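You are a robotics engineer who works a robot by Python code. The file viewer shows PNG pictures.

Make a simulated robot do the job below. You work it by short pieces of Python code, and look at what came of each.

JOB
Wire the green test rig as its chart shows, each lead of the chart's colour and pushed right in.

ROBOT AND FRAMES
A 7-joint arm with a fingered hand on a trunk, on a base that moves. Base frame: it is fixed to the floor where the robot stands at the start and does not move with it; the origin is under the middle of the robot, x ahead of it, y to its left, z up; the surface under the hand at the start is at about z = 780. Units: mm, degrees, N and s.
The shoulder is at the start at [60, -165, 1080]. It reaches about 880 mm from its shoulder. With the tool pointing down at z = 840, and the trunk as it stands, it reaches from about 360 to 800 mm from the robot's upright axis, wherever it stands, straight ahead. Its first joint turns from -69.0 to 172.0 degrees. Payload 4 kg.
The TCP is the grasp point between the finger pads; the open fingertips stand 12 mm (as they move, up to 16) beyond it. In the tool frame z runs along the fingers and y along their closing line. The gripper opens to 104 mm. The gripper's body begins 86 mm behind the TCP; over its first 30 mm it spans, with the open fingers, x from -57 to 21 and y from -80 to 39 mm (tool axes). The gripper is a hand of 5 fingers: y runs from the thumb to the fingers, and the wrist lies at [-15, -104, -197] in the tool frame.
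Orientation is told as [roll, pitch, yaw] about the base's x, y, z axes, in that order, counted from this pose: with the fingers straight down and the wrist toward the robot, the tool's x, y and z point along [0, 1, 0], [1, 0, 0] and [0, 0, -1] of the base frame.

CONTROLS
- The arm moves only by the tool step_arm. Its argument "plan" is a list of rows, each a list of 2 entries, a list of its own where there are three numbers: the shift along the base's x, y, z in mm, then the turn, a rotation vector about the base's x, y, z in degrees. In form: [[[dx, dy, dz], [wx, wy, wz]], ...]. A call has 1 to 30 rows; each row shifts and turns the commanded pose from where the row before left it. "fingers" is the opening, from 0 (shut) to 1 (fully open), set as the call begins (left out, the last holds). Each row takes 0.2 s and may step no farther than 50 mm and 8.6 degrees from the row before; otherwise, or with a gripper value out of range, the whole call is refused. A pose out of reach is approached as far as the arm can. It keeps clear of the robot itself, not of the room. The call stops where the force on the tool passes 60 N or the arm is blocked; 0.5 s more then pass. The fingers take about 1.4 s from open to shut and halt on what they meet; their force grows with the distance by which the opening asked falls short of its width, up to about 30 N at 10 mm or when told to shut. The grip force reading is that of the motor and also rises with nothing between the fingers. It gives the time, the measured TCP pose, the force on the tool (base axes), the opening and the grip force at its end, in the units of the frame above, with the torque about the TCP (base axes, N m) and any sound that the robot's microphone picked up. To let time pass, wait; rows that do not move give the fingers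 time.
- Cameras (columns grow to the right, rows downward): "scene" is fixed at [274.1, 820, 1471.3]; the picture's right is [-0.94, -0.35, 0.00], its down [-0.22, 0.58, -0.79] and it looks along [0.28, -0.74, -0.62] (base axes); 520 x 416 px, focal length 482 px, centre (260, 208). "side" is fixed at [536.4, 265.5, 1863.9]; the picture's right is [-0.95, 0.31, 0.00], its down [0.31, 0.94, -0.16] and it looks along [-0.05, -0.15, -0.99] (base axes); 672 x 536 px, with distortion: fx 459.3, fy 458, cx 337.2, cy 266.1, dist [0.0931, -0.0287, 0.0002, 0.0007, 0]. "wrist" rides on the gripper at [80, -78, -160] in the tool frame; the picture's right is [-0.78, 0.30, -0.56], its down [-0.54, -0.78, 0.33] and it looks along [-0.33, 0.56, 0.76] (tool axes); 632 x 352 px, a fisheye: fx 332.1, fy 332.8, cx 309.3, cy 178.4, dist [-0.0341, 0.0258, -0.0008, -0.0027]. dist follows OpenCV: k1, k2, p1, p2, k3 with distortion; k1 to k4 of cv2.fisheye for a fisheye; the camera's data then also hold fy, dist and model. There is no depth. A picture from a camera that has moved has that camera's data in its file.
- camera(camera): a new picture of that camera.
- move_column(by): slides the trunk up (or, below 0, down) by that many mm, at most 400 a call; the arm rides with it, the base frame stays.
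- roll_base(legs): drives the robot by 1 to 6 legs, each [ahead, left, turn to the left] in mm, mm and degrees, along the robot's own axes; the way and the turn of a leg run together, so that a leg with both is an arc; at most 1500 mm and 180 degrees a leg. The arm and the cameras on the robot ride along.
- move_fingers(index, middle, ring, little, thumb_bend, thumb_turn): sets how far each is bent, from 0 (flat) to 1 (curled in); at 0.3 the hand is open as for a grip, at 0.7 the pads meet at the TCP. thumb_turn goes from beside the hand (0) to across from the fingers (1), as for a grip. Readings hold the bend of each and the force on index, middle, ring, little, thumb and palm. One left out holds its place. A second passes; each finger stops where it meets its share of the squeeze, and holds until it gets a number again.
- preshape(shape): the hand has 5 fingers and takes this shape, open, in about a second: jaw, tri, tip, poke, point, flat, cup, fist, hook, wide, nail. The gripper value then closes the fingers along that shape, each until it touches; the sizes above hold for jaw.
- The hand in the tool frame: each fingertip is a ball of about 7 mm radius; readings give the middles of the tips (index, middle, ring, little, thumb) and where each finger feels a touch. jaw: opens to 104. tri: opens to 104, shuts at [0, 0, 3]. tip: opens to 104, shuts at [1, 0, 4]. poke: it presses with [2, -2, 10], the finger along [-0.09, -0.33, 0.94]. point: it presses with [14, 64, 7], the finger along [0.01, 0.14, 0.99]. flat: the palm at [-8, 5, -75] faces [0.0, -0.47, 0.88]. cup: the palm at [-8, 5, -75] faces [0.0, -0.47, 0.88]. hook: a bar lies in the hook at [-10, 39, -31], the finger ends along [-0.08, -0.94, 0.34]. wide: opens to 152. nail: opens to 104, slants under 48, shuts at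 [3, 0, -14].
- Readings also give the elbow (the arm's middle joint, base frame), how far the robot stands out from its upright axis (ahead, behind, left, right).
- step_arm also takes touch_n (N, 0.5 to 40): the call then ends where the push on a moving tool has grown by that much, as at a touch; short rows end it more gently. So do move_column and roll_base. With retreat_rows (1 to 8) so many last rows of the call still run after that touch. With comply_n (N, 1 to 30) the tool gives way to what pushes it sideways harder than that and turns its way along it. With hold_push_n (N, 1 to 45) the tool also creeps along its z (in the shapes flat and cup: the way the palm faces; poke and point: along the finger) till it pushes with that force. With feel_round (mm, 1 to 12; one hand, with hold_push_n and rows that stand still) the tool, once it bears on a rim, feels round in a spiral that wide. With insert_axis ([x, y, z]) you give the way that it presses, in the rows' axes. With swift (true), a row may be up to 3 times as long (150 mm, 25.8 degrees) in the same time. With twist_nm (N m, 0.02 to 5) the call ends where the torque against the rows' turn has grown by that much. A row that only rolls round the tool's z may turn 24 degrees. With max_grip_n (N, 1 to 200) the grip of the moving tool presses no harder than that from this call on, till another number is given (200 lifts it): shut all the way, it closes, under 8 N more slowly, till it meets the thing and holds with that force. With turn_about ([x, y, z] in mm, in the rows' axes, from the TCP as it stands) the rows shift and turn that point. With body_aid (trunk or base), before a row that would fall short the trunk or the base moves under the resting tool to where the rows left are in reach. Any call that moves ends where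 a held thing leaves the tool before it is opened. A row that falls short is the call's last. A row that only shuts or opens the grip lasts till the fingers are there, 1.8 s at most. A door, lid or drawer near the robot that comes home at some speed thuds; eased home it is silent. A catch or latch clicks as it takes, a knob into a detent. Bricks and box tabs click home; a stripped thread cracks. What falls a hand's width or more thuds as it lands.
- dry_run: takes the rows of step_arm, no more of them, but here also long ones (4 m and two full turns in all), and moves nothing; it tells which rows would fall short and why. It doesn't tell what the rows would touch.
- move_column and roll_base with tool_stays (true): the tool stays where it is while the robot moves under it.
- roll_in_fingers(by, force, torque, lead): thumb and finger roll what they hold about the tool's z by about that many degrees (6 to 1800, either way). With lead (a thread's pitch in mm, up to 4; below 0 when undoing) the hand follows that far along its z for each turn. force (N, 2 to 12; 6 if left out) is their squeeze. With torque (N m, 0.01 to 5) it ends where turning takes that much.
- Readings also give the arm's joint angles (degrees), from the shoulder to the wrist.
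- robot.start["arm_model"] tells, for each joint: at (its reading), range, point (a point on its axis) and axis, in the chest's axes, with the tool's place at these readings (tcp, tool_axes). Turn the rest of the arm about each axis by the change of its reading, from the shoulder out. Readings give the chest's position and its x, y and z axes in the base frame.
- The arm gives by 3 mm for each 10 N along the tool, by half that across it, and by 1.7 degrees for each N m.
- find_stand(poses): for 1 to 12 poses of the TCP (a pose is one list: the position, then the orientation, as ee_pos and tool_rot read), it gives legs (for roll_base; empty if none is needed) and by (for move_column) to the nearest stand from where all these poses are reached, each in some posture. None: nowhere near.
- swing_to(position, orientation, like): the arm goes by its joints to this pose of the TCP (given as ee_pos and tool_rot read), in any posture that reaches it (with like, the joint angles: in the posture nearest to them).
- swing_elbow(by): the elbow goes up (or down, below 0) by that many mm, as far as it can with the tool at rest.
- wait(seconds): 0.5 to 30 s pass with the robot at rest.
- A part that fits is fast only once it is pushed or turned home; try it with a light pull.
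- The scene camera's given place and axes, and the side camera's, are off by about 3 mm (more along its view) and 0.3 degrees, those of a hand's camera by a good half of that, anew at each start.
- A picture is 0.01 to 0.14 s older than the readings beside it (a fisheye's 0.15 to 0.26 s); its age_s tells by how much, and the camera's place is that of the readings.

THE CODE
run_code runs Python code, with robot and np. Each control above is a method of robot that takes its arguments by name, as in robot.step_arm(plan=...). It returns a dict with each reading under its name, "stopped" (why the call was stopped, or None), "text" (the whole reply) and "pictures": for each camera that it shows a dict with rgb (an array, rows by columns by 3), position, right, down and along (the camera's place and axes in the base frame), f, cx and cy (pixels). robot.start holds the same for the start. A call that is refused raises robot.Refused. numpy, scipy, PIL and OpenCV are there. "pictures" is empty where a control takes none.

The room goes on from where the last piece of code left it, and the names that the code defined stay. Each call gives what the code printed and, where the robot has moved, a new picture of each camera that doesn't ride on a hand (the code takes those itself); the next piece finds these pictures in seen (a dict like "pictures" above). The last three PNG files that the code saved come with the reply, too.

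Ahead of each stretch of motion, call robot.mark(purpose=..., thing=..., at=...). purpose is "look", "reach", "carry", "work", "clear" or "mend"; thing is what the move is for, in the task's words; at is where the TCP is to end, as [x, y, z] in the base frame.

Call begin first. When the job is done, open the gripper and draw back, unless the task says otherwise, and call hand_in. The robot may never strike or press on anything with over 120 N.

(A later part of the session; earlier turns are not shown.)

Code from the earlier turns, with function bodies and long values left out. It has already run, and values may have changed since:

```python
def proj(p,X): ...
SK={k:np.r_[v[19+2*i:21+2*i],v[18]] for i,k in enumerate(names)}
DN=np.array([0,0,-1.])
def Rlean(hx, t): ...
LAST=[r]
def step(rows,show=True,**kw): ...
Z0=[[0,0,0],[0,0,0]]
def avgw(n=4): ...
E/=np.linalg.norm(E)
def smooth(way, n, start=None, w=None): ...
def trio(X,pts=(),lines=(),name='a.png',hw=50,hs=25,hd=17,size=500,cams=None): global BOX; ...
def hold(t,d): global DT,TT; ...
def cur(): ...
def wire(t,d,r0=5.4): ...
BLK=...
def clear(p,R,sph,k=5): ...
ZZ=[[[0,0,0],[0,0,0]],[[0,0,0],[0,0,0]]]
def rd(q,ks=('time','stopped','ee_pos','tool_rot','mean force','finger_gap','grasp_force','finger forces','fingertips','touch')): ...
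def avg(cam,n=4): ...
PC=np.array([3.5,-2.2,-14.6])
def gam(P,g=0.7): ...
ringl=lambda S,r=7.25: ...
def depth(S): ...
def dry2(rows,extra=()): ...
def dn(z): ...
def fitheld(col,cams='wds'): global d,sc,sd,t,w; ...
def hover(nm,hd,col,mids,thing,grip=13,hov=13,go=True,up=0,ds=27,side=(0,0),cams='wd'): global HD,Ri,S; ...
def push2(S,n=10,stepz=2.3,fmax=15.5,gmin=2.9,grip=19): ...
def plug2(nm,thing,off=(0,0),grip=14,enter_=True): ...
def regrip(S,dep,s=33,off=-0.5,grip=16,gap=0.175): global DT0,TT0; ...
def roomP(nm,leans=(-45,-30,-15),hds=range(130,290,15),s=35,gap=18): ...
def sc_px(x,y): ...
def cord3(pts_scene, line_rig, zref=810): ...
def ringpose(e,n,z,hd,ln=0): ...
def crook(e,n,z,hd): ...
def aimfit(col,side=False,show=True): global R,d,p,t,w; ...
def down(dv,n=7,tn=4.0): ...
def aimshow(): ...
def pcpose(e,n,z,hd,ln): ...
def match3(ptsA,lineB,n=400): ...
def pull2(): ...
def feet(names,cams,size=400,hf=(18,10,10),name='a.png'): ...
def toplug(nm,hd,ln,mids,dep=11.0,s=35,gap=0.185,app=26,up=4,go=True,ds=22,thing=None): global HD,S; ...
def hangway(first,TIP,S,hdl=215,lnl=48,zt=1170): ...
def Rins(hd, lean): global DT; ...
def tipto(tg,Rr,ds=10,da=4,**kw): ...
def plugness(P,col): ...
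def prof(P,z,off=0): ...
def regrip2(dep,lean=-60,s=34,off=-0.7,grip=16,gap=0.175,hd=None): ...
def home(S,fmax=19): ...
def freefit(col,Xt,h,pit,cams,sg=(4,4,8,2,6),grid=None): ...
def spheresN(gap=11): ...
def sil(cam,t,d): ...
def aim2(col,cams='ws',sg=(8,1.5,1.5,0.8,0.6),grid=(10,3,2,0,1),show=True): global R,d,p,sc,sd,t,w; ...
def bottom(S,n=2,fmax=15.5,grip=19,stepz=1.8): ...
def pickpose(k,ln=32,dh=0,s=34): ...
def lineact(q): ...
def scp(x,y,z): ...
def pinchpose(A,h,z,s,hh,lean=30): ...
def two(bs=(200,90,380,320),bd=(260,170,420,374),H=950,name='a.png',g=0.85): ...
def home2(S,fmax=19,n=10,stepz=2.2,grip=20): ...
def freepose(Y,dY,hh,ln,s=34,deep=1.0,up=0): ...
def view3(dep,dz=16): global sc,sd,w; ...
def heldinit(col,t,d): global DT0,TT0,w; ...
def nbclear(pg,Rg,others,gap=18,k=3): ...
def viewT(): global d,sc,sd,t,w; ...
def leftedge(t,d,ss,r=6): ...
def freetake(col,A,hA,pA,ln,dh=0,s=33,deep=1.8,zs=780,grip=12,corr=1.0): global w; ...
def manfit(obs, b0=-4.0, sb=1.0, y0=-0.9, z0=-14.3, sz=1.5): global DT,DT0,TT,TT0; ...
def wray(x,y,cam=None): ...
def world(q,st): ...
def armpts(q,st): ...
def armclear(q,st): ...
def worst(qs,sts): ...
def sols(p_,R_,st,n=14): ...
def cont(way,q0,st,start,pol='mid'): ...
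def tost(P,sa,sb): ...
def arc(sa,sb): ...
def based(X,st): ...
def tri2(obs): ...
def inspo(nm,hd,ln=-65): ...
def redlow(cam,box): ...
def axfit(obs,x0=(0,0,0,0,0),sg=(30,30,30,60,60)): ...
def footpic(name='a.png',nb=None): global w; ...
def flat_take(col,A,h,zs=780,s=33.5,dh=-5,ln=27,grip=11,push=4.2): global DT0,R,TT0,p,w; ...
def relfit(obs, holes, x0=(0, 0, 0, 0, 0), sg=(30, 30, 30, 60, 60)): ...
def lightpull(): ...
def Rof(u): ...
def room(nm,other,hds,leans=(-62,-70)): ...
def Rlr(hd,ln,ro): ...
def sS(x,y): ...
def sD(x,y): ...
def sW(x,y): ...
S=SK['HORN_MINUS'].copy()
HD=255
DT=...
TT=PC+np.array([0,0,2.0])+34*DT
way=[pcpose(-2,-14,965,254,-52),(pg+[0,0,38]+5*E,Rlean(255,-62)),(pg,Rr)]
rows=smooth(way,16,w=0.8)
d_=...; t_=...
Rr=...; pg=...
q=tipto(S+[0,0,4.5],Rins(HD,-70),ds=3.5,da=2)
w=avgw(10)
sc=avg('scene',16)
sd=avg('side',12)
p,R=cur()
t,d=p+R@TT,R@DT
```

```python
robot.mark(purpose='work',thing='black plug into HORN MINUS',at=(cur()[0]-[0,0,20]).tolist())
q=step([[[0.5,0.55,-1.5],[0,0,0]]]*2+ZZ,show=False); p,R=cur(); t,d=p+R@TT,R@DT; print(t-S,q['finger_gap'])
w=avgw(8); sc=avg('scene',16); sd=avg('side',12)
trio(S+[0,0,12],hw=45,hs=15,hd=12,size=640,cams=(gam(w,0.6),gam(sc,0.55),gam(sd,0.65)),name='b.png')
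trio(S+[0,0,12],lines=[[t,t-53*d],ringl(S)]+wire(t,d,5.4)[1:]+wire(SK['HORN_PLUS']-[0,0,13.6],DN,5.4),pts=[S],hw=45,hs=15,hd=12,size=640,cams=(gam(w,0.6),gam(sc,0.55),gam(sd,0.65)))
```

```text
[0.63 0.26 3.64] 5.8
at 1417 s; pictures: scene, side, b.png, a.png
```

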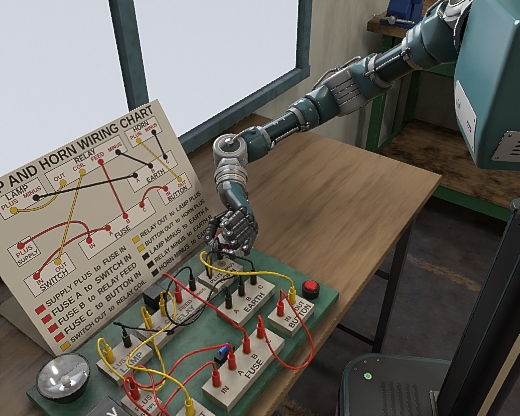

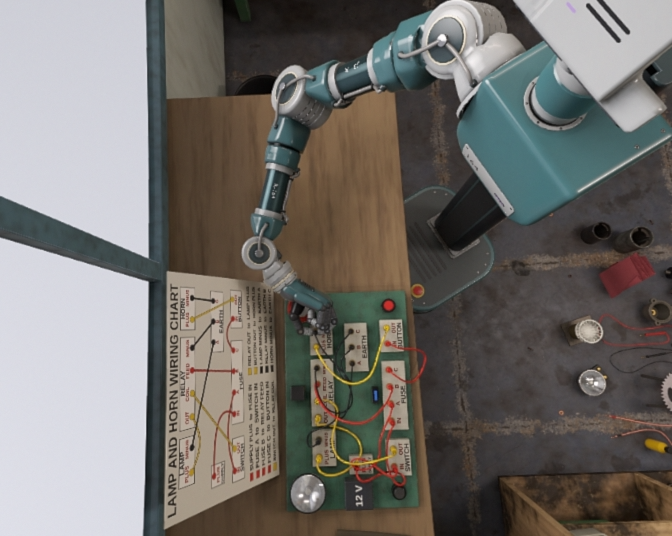

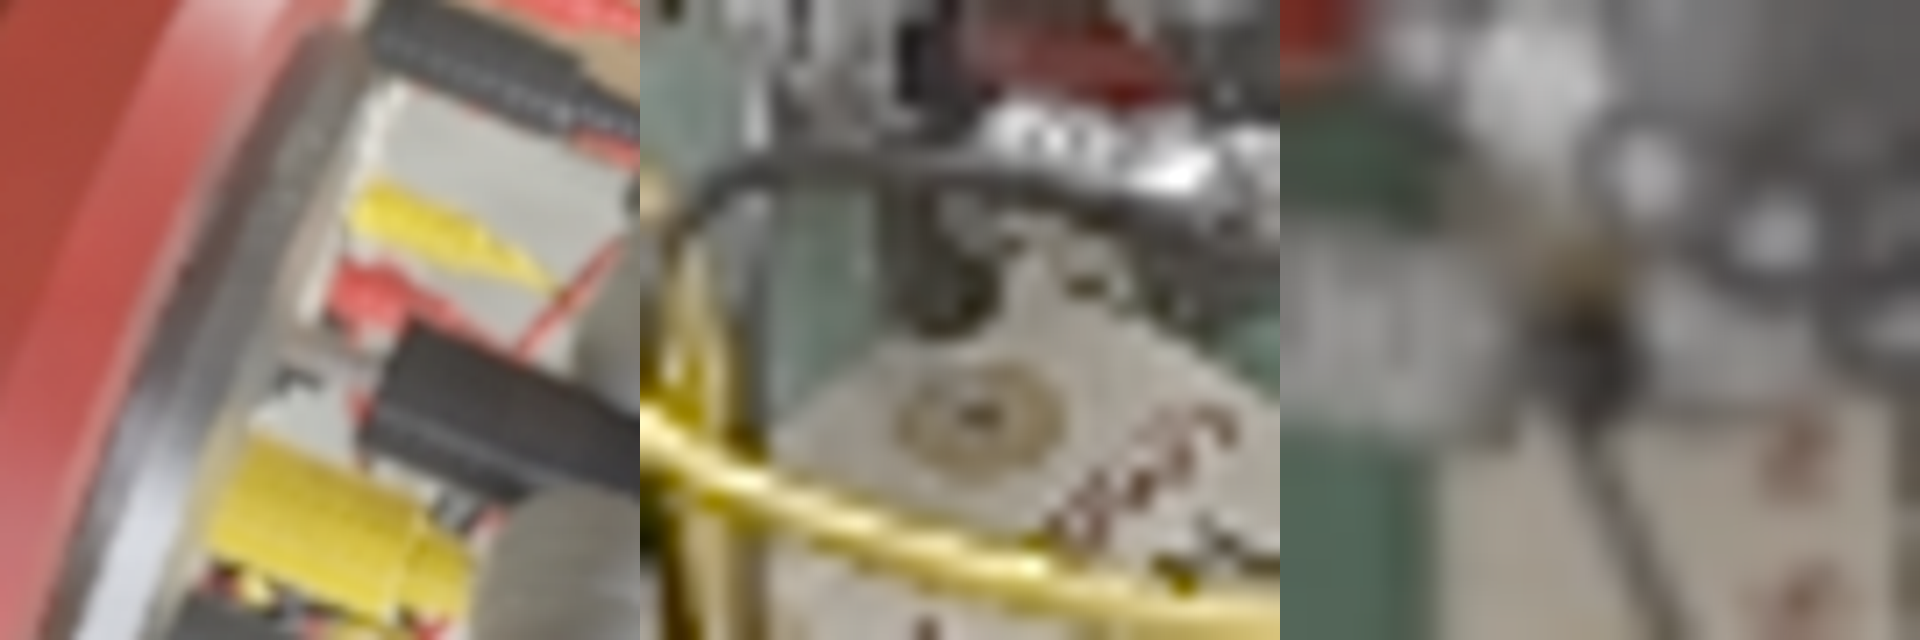

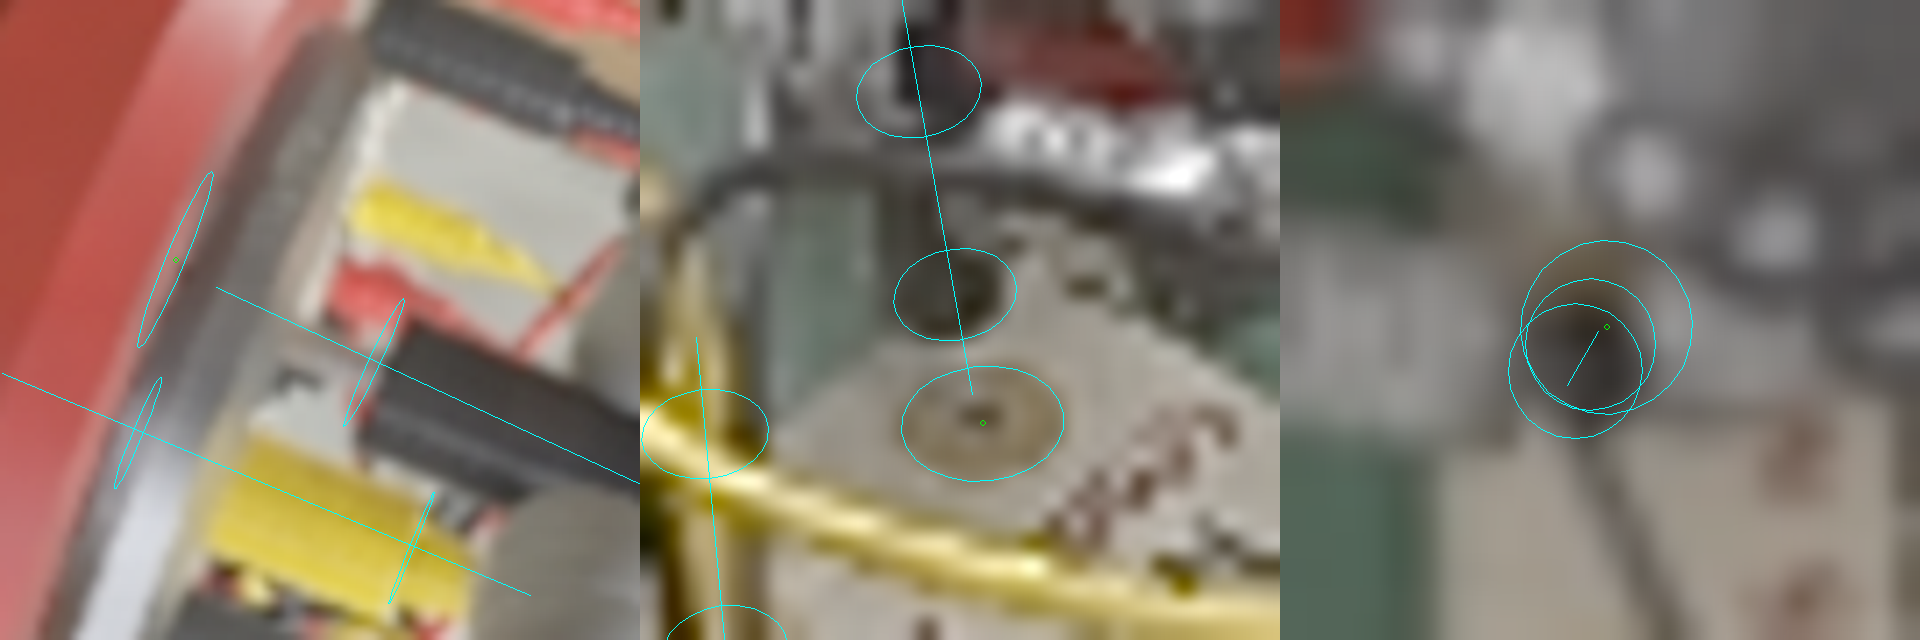

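```python
q=step([[[-0.35,-0.55,-0.8],[0,0,0]]]*2+dn(1.5)*6+ZZ,touch_n=2.7,show=False); rd(q,('stopped','wrist_force','mean force','finger_gap','touch')); print('depth',depth(S)); p,R=cur(); print(p+R@TT-S)
view3(depth(S))
```

```text
stopped stopped in row 6: the force on the tool changed by as much as was asked; the commanded pose now lies on the row's line, as far along as the tool got; wrist_force [0.3, 0.4, 0.5]; mean force None; finger_gap 6.2; touch [[3.1, 4.8, -13.3], None, None, None, [2.9, -7.3, -14.9]]
depth 0.6325684778762479
[-0.77 -0.4  -0.63]
at 1418 s; pictures: scene, side, a.png
```

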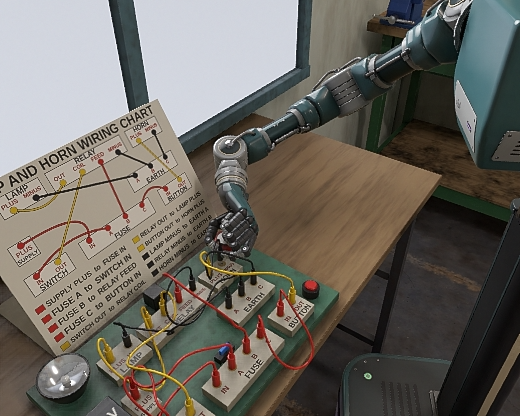

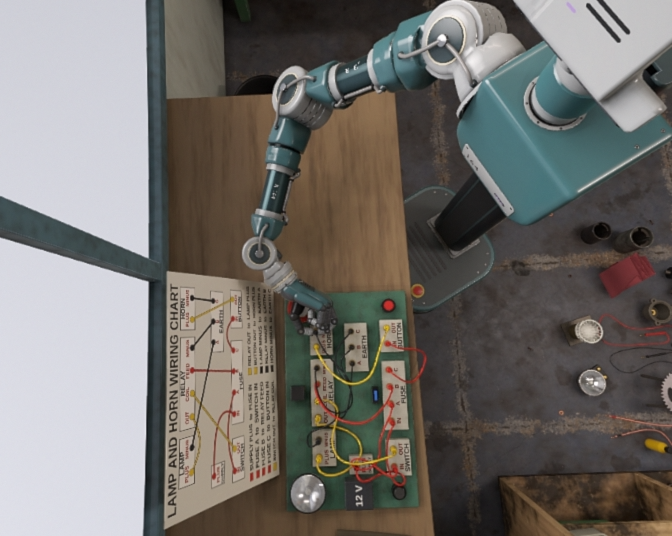

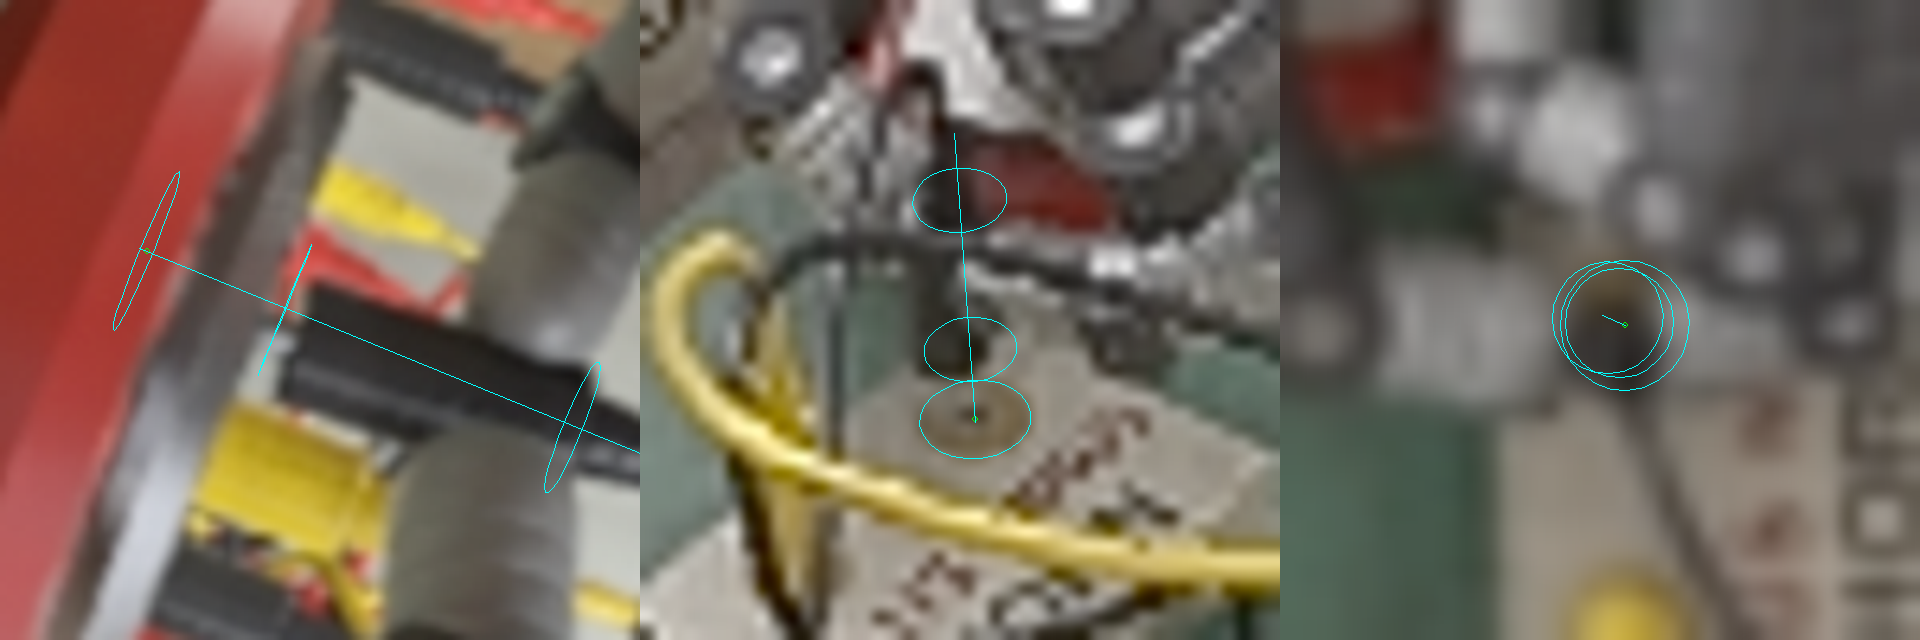

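```python
w=avgw(12); sc=avg('scene',24); sd=avg('side',16); p,R=cur(); t,d=p+R@TT,R@DT
trio(S+[0,0,18],hw=48,hs=15,hd=12,size=640,cams=(gam(w,0.55),gam(sc,0.55),gam(sd,0.6)),name='b.png')
trio(S+[0,0,18],lines=[[t,t-53*d],ringl(S)]+wire(t,d,5.4)[1:]+wire(SK['HORN_PLUS']-[0,0,13.6],DN,5.4)+wire(SK['EARTH_A']-[0,0,13.6],DN,5.4),pts=[S],hw=48,hs=15,hd=12,size=640,cams=(gam(w,0.55),gam(sc,0.55),gam(sd,0.6)))
print(w['position']-S)
```

```text
[  31.34 -176.59   13.79]
at 1418 s; pictures: b.png, a.png
```

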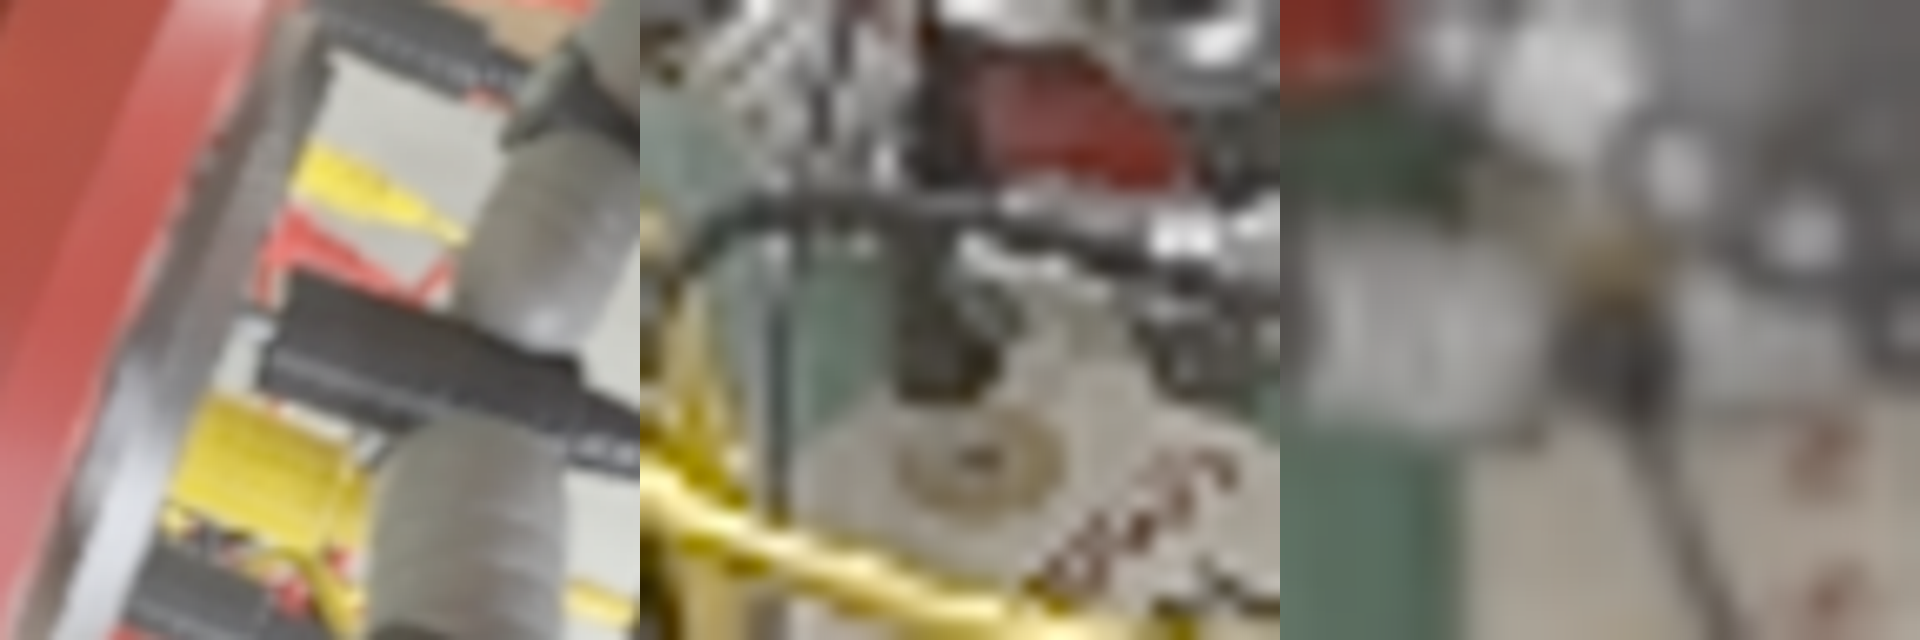

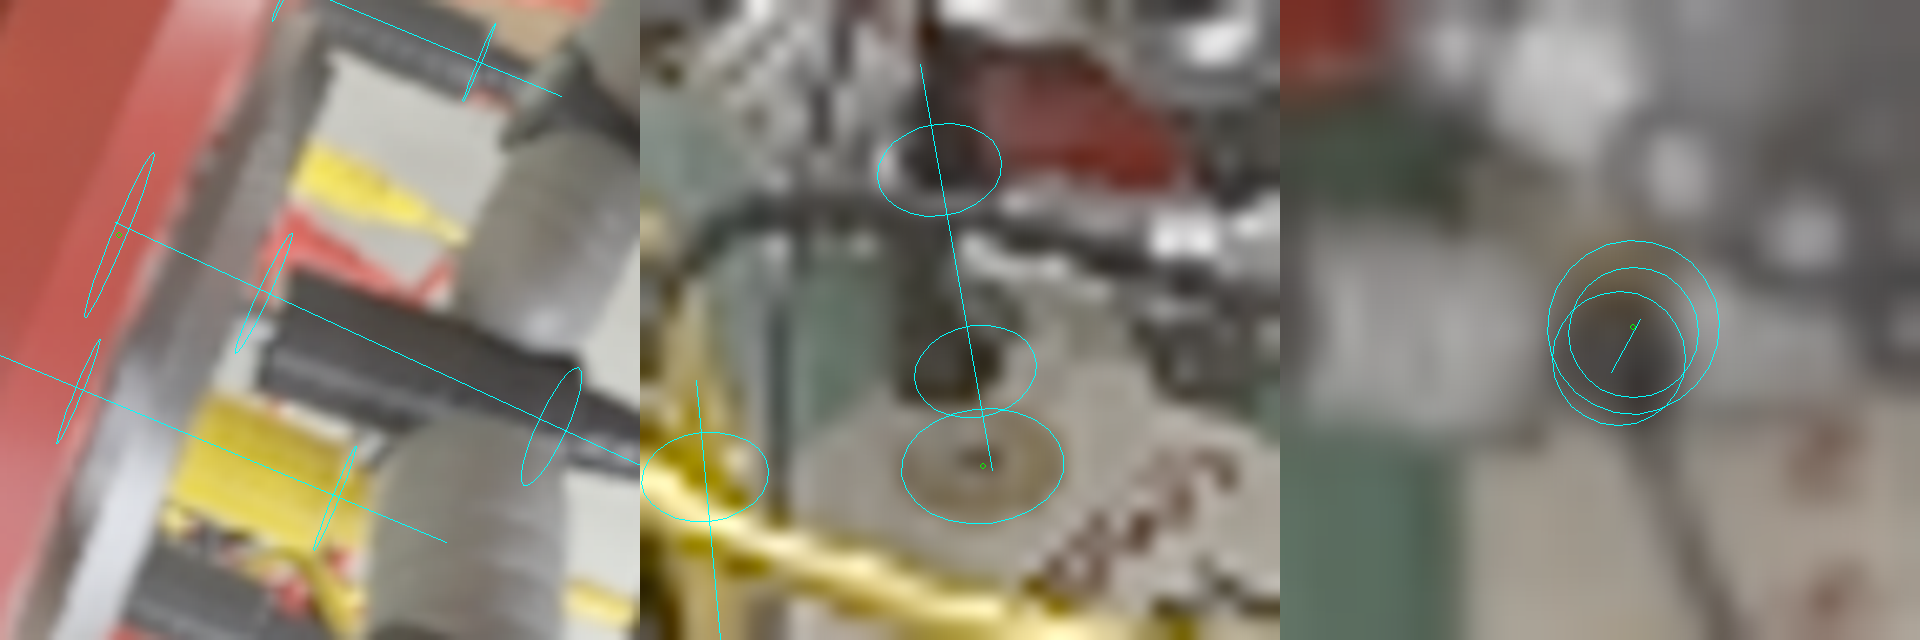

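```python
t_,d_=relfit([(14,277,326,0.4),(40.5,565,412,0.7),(14,947,358,0.35),(40.5,941,165,0.5),(52,935,70,0.5),(46,1625,378,0.7)],{0:(115,243),1:(980,461)})
```

```text
tip-S [2.03 0.82 0.63] lean of the tail to x,y [-5.32  6.3 ] sd [0.41 1.22 0.21 0.85 1.78] res [-0.9 -0.2  1.7  2.2  0.8  0.1  0.7  0.3  1.1  1.2  1.6 -0.1]
tail toward far 4.7 thumb -6.7
pinch in tool [  1.76  -0.13 -11.68] dir [ 0.96 -0.12  0.27]
at 1418 s; pictures: none, as the robot has not moved
```

```python
t_=S+np.array([2.4,1.0,0.3]); d_=np.array([np.tan(np.radians(5.3)),-np.tan(np.radians(4.5)),-1]); d_/=np.linalg.norm(d_); hold(t_,d_)
robot.mark(purpose='mend',thing='black plug into HORN MINUS',at=(cur()[0]-[2.4,1.0,6]).tolist())
q=step([[[0,0,1.8],[0,0,0]],[[-1.2,-0.5,0.4],[0,0,0]],[[-1.2,-0.5,0],[0,0,0]]]+ZZ,show=False); rd(q,('mean force','finger_gap','touch'))
w=avgw(12); sc=avg('scene',24); sd=avg('side',16); p,R=cur(); t,d=p+R@TT,R@DT; print(t-S)
trio(S+[0,0,18],hw=48,hs=15,hd=12,size=640,cams=(gam(w,0.55),gam(sc,0.55),gam(sd,0.6)),name='b.png')
trio(S+[0,0,18],lines=[[t,t-53*d],ringl(S)]+wire(t,d,5.4)[1:]+wire(SK['HORN_PLUS']-[0,0,13.6],DN,5.4)+wire(SK['EARTH_A']-[0,0,13.6],DN,5.4),pts=[S],hw=48,hs=15,hd=12,size=640,cams=(gam(w,0.55),gam(sc,0.55),gam(sd,0.6)))
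```

```text
mean force [-0.5, -0.18, 0.2]; finger_gap 6.1; touch [[2.6, 4.9, -12.9], None, None, None, [2.8, -7.3, -14.7]]
[0.18 0.14 2.76]
at 1419 s; pictures: scene, side, b.png, a.png
```

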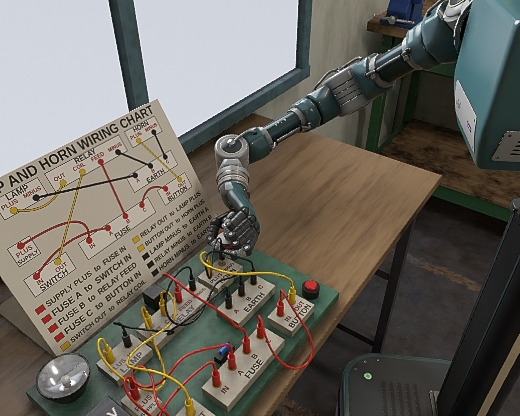

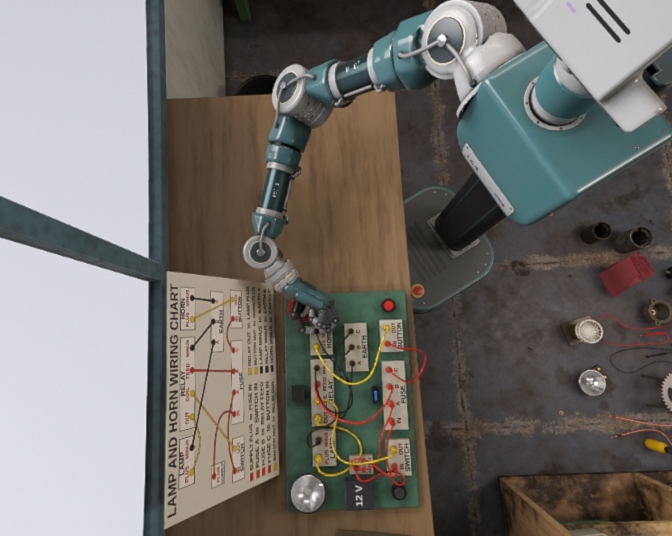

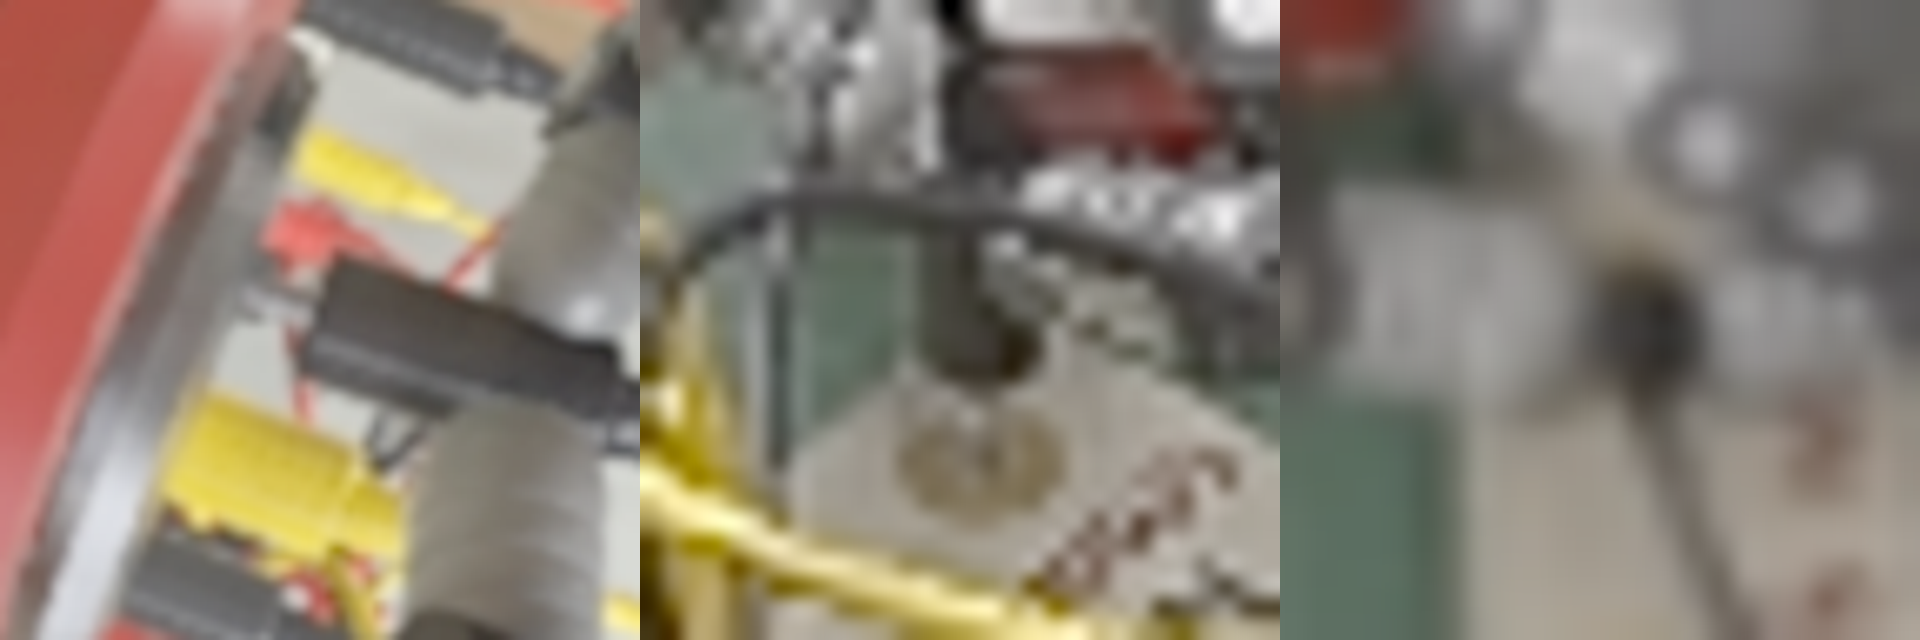

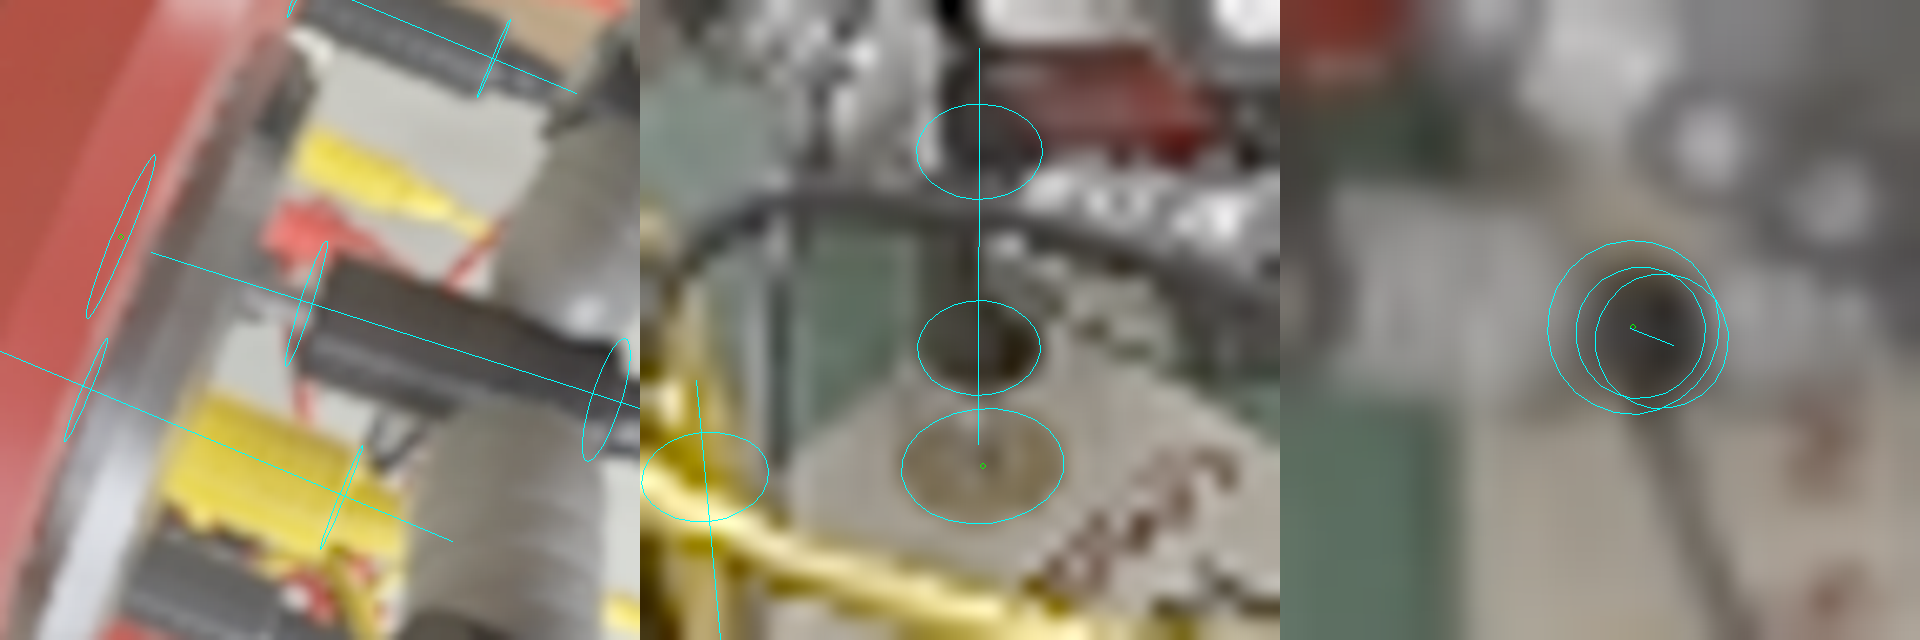

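```python
robot.mark(purpose='work',thing='black plug into HORN MINUS',at=(cur()[0]-[0,0,17]).tolist())
q=step([[[0,-0.2,-1.2],[0,0,0]]]+dn(1.4)*6+ZZ,touch_n=2.7,show=False); rd(q,('stopped','wrist_force','mean force','finger_gap','touch')); print('depth',depth(S)); p,R=cur(); print(p+R@TT-S)
view3(depth(S))
```

```text
stopped stopped in row 5: the force on the tool changed by as much as was asked; the commanded pose now lies on the row's line, as far along as the tool got; wrist_force [1.2, 0.1, 0.3]; mean force None; finger_gap 5.7; touch [[2.8, 5.1, -12.9], None, None, None, [2.9, -7.5, -13.3]]
depth -0.07780491792777866
[-0.29 -0.41  0.08]
at 1421 s; pictures: scene, side, a.png
```

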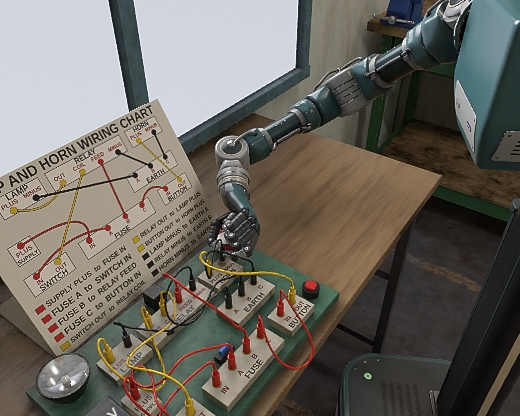

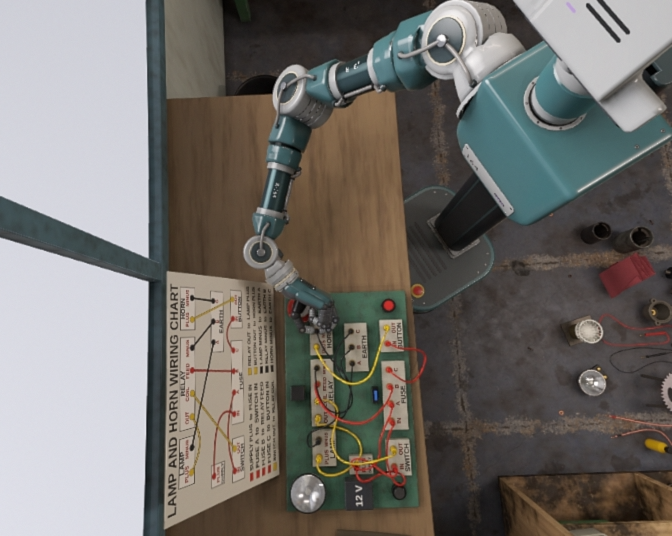

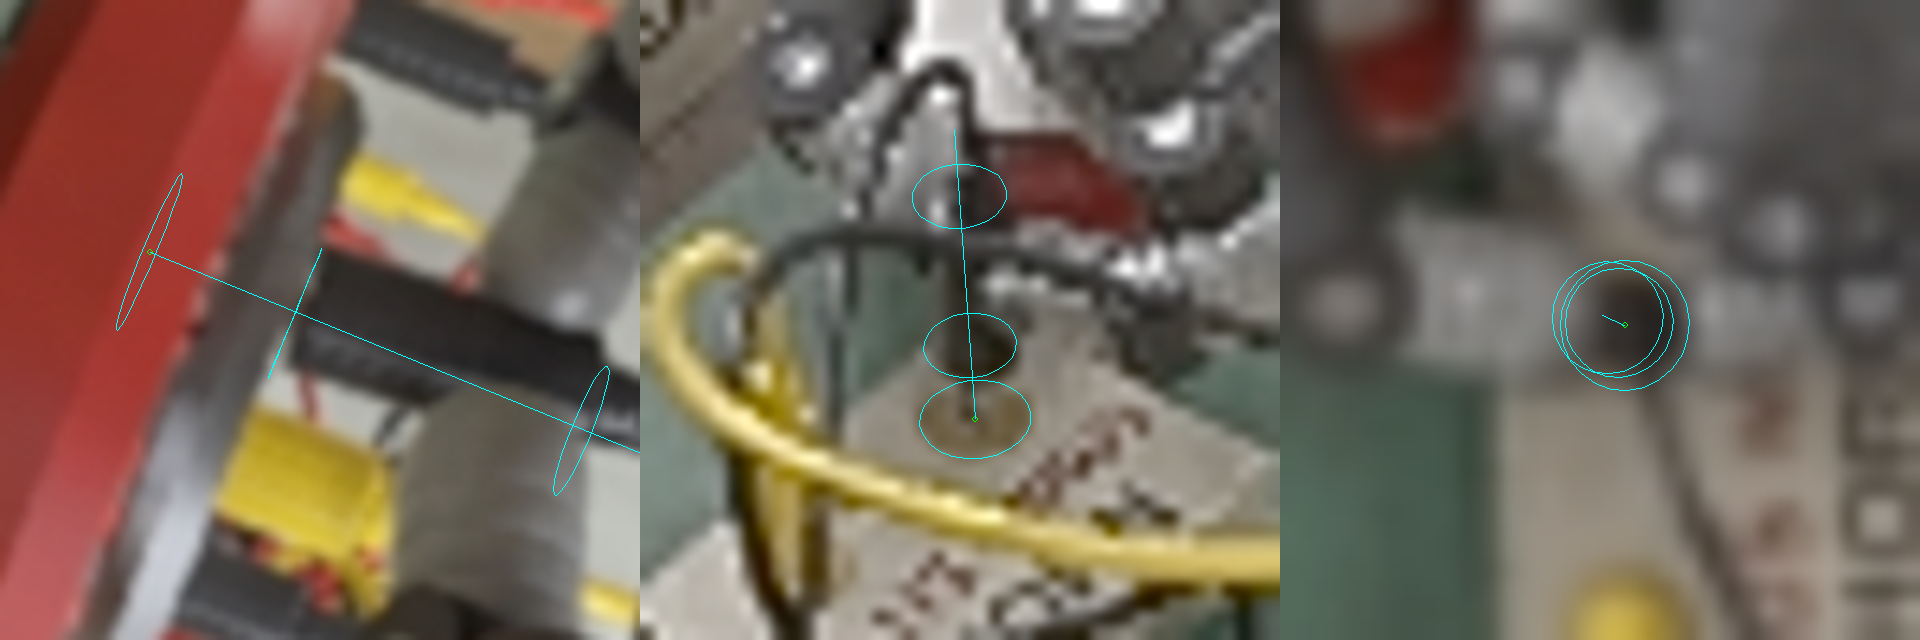

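```python
w=avgw(12); sc=avg('scene',30); sd=avg('side',24); p,R=cur(); t,d=p+R@TT,R@DT; print(t-S,p+R@PC-S)
trio(S+[0,0,8],hw=48,hs=9,hd=10,size=640,cams=(gam(w,0.55),gam(sc,0.6),gam(sd,0.6)),name='b.png')
trio(S+[0,0,8],lines=[[t,t-53*d],ringl(S)]+wire(t,d,5.4)[1:]+wire(SK['HORN_PLUS']-[0,0,13.6],DN,5.4),pts=[S]+[p+R@np.array(f) for f in (LAST[0]['fingertips'][0],LAST[0]['fingertips'][4])],hw=48,hs=9,hd=10,size=640,cams=(gam(w,0.55),gam(sc,0.6),gam(sd,0.6)))
u=proj(sc,S)[0]; print(u); x0,y0=int(round(u[0])),int(round(u[1])); print(sc['rgb'][y0-7:y0+4,x0-4:x0+5].mean(2).round().astype(int))
```

```text
[-0.29 -0.41  0.08] [-2.72 -0.64 33.42]
[221.59 263.37]
[[ 44  42  21  17  28  43  33  40  69]
 [ 40  43  22  15  12  29  44  31  70]
 [ 43  49  22  18  15   8  21  75  85]
 [ 87  47  19  20  18  10  11  80  81]
 [ 81  61  18  14  14  10  38  90  85]
 [ 73  75  70  26  40  53  83  89  89]
 [ 68  54  61  43  74  61  51  60  94]
 [ 48  55  63  25  48  58  48  52 105]
 [ 60  53  59  64  42  55  51  61 105]
 [ 90  56  56  55  53  54  54 101 103]
 [100  98  79  70  76  92 100 105 110]]
at 1421 s; pictures: b.png, a.png
```

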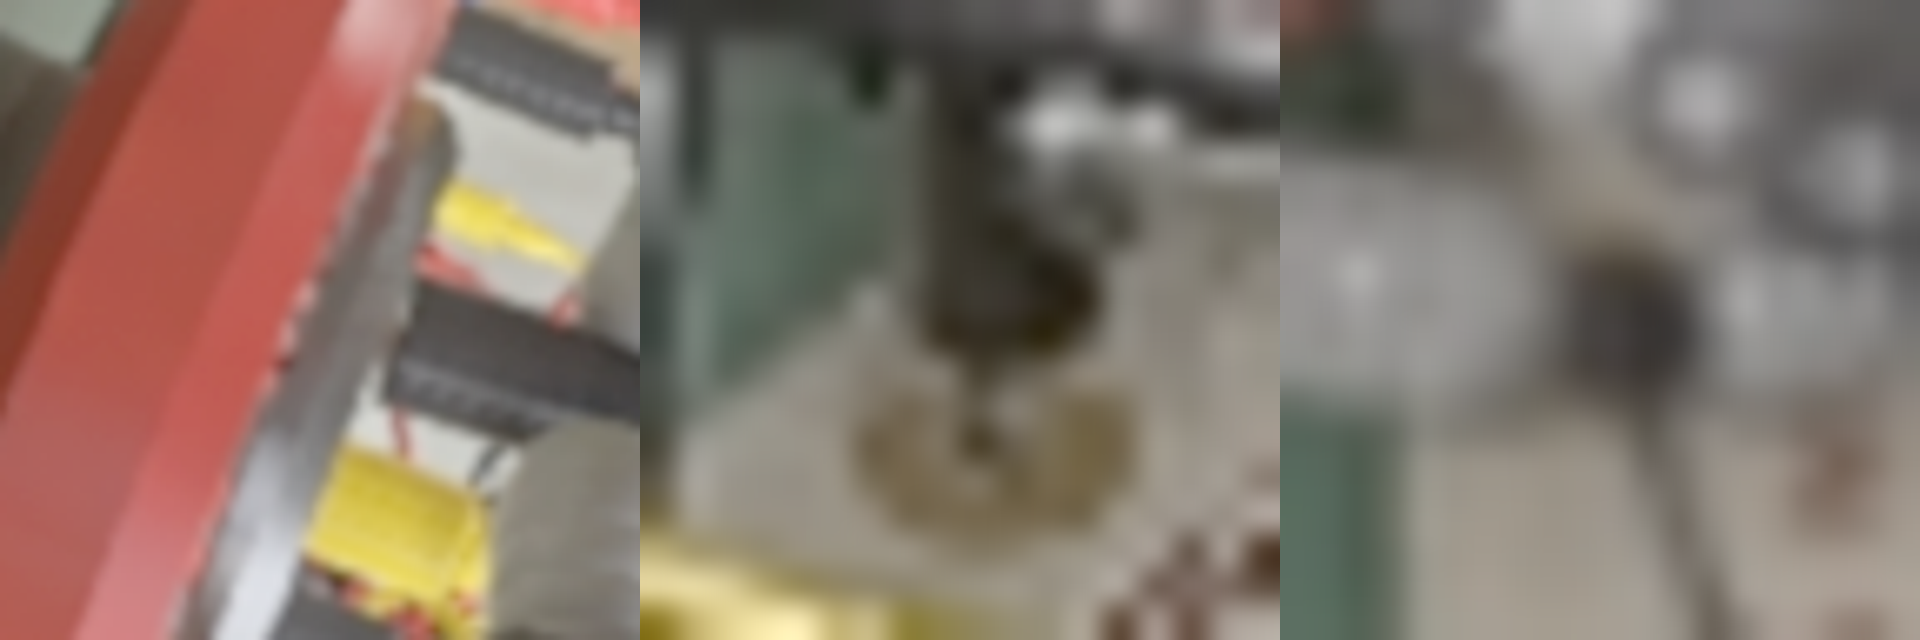

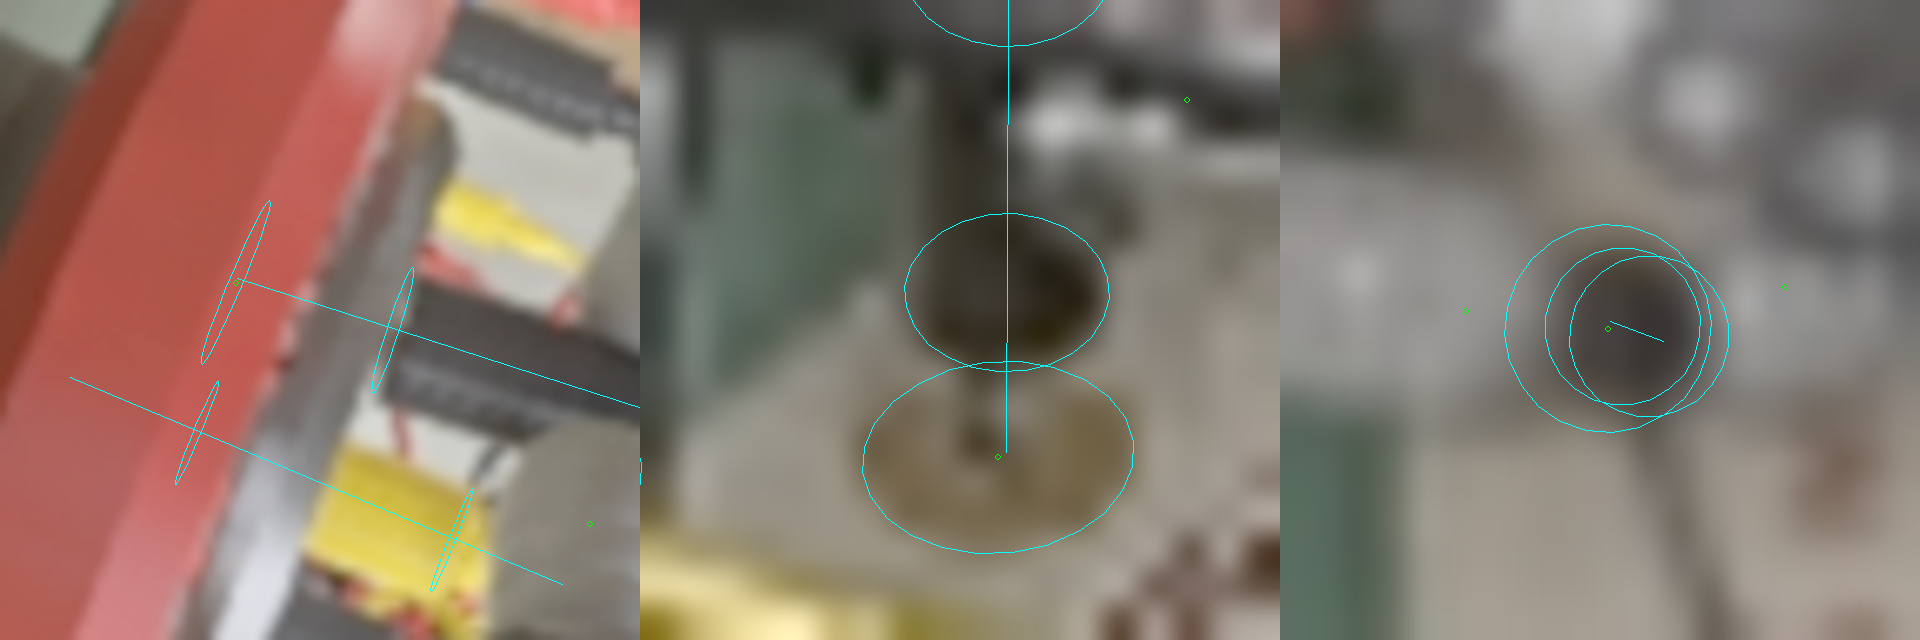

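```python
q=step([[[0,0,-0.8],[0,0,0]]]*2+[Z0]*4,show=False); rd(q,('mean force','finger_gap','touch','wrist_torque')); p,R=cur(); print(p+R@TT-S)
w=avgw(10); sc=avg('scene',24); sd=avg('side',16); t,d=p+R@TT,R@DT
trio(S+[0,0,8],lines=[[t,t-53*d],ringl(S)]+wire(t,d,5.4)[1:]+wire(SK['HORN_PLUS']-[0,0,13.6],DN,5.4),pts=[S],hw=48,hs=9,hd=10,size=640,cams=(gam(w,0.55),gam(sc,0.6),gam(sd,0.6)))
```

```text
mean force [0.94, -0.16, 0.34]; finger_gap 5.7; touch [[2.7, 5.1, -12.9], None, None, None, [3.7, -6.8, -13.9]]; wrist_torque [-0.03, -0.06, 0.04]
[ 0.53 -0.76 -2.14]
at 1422 s; pictures: scene, side, a.png
```

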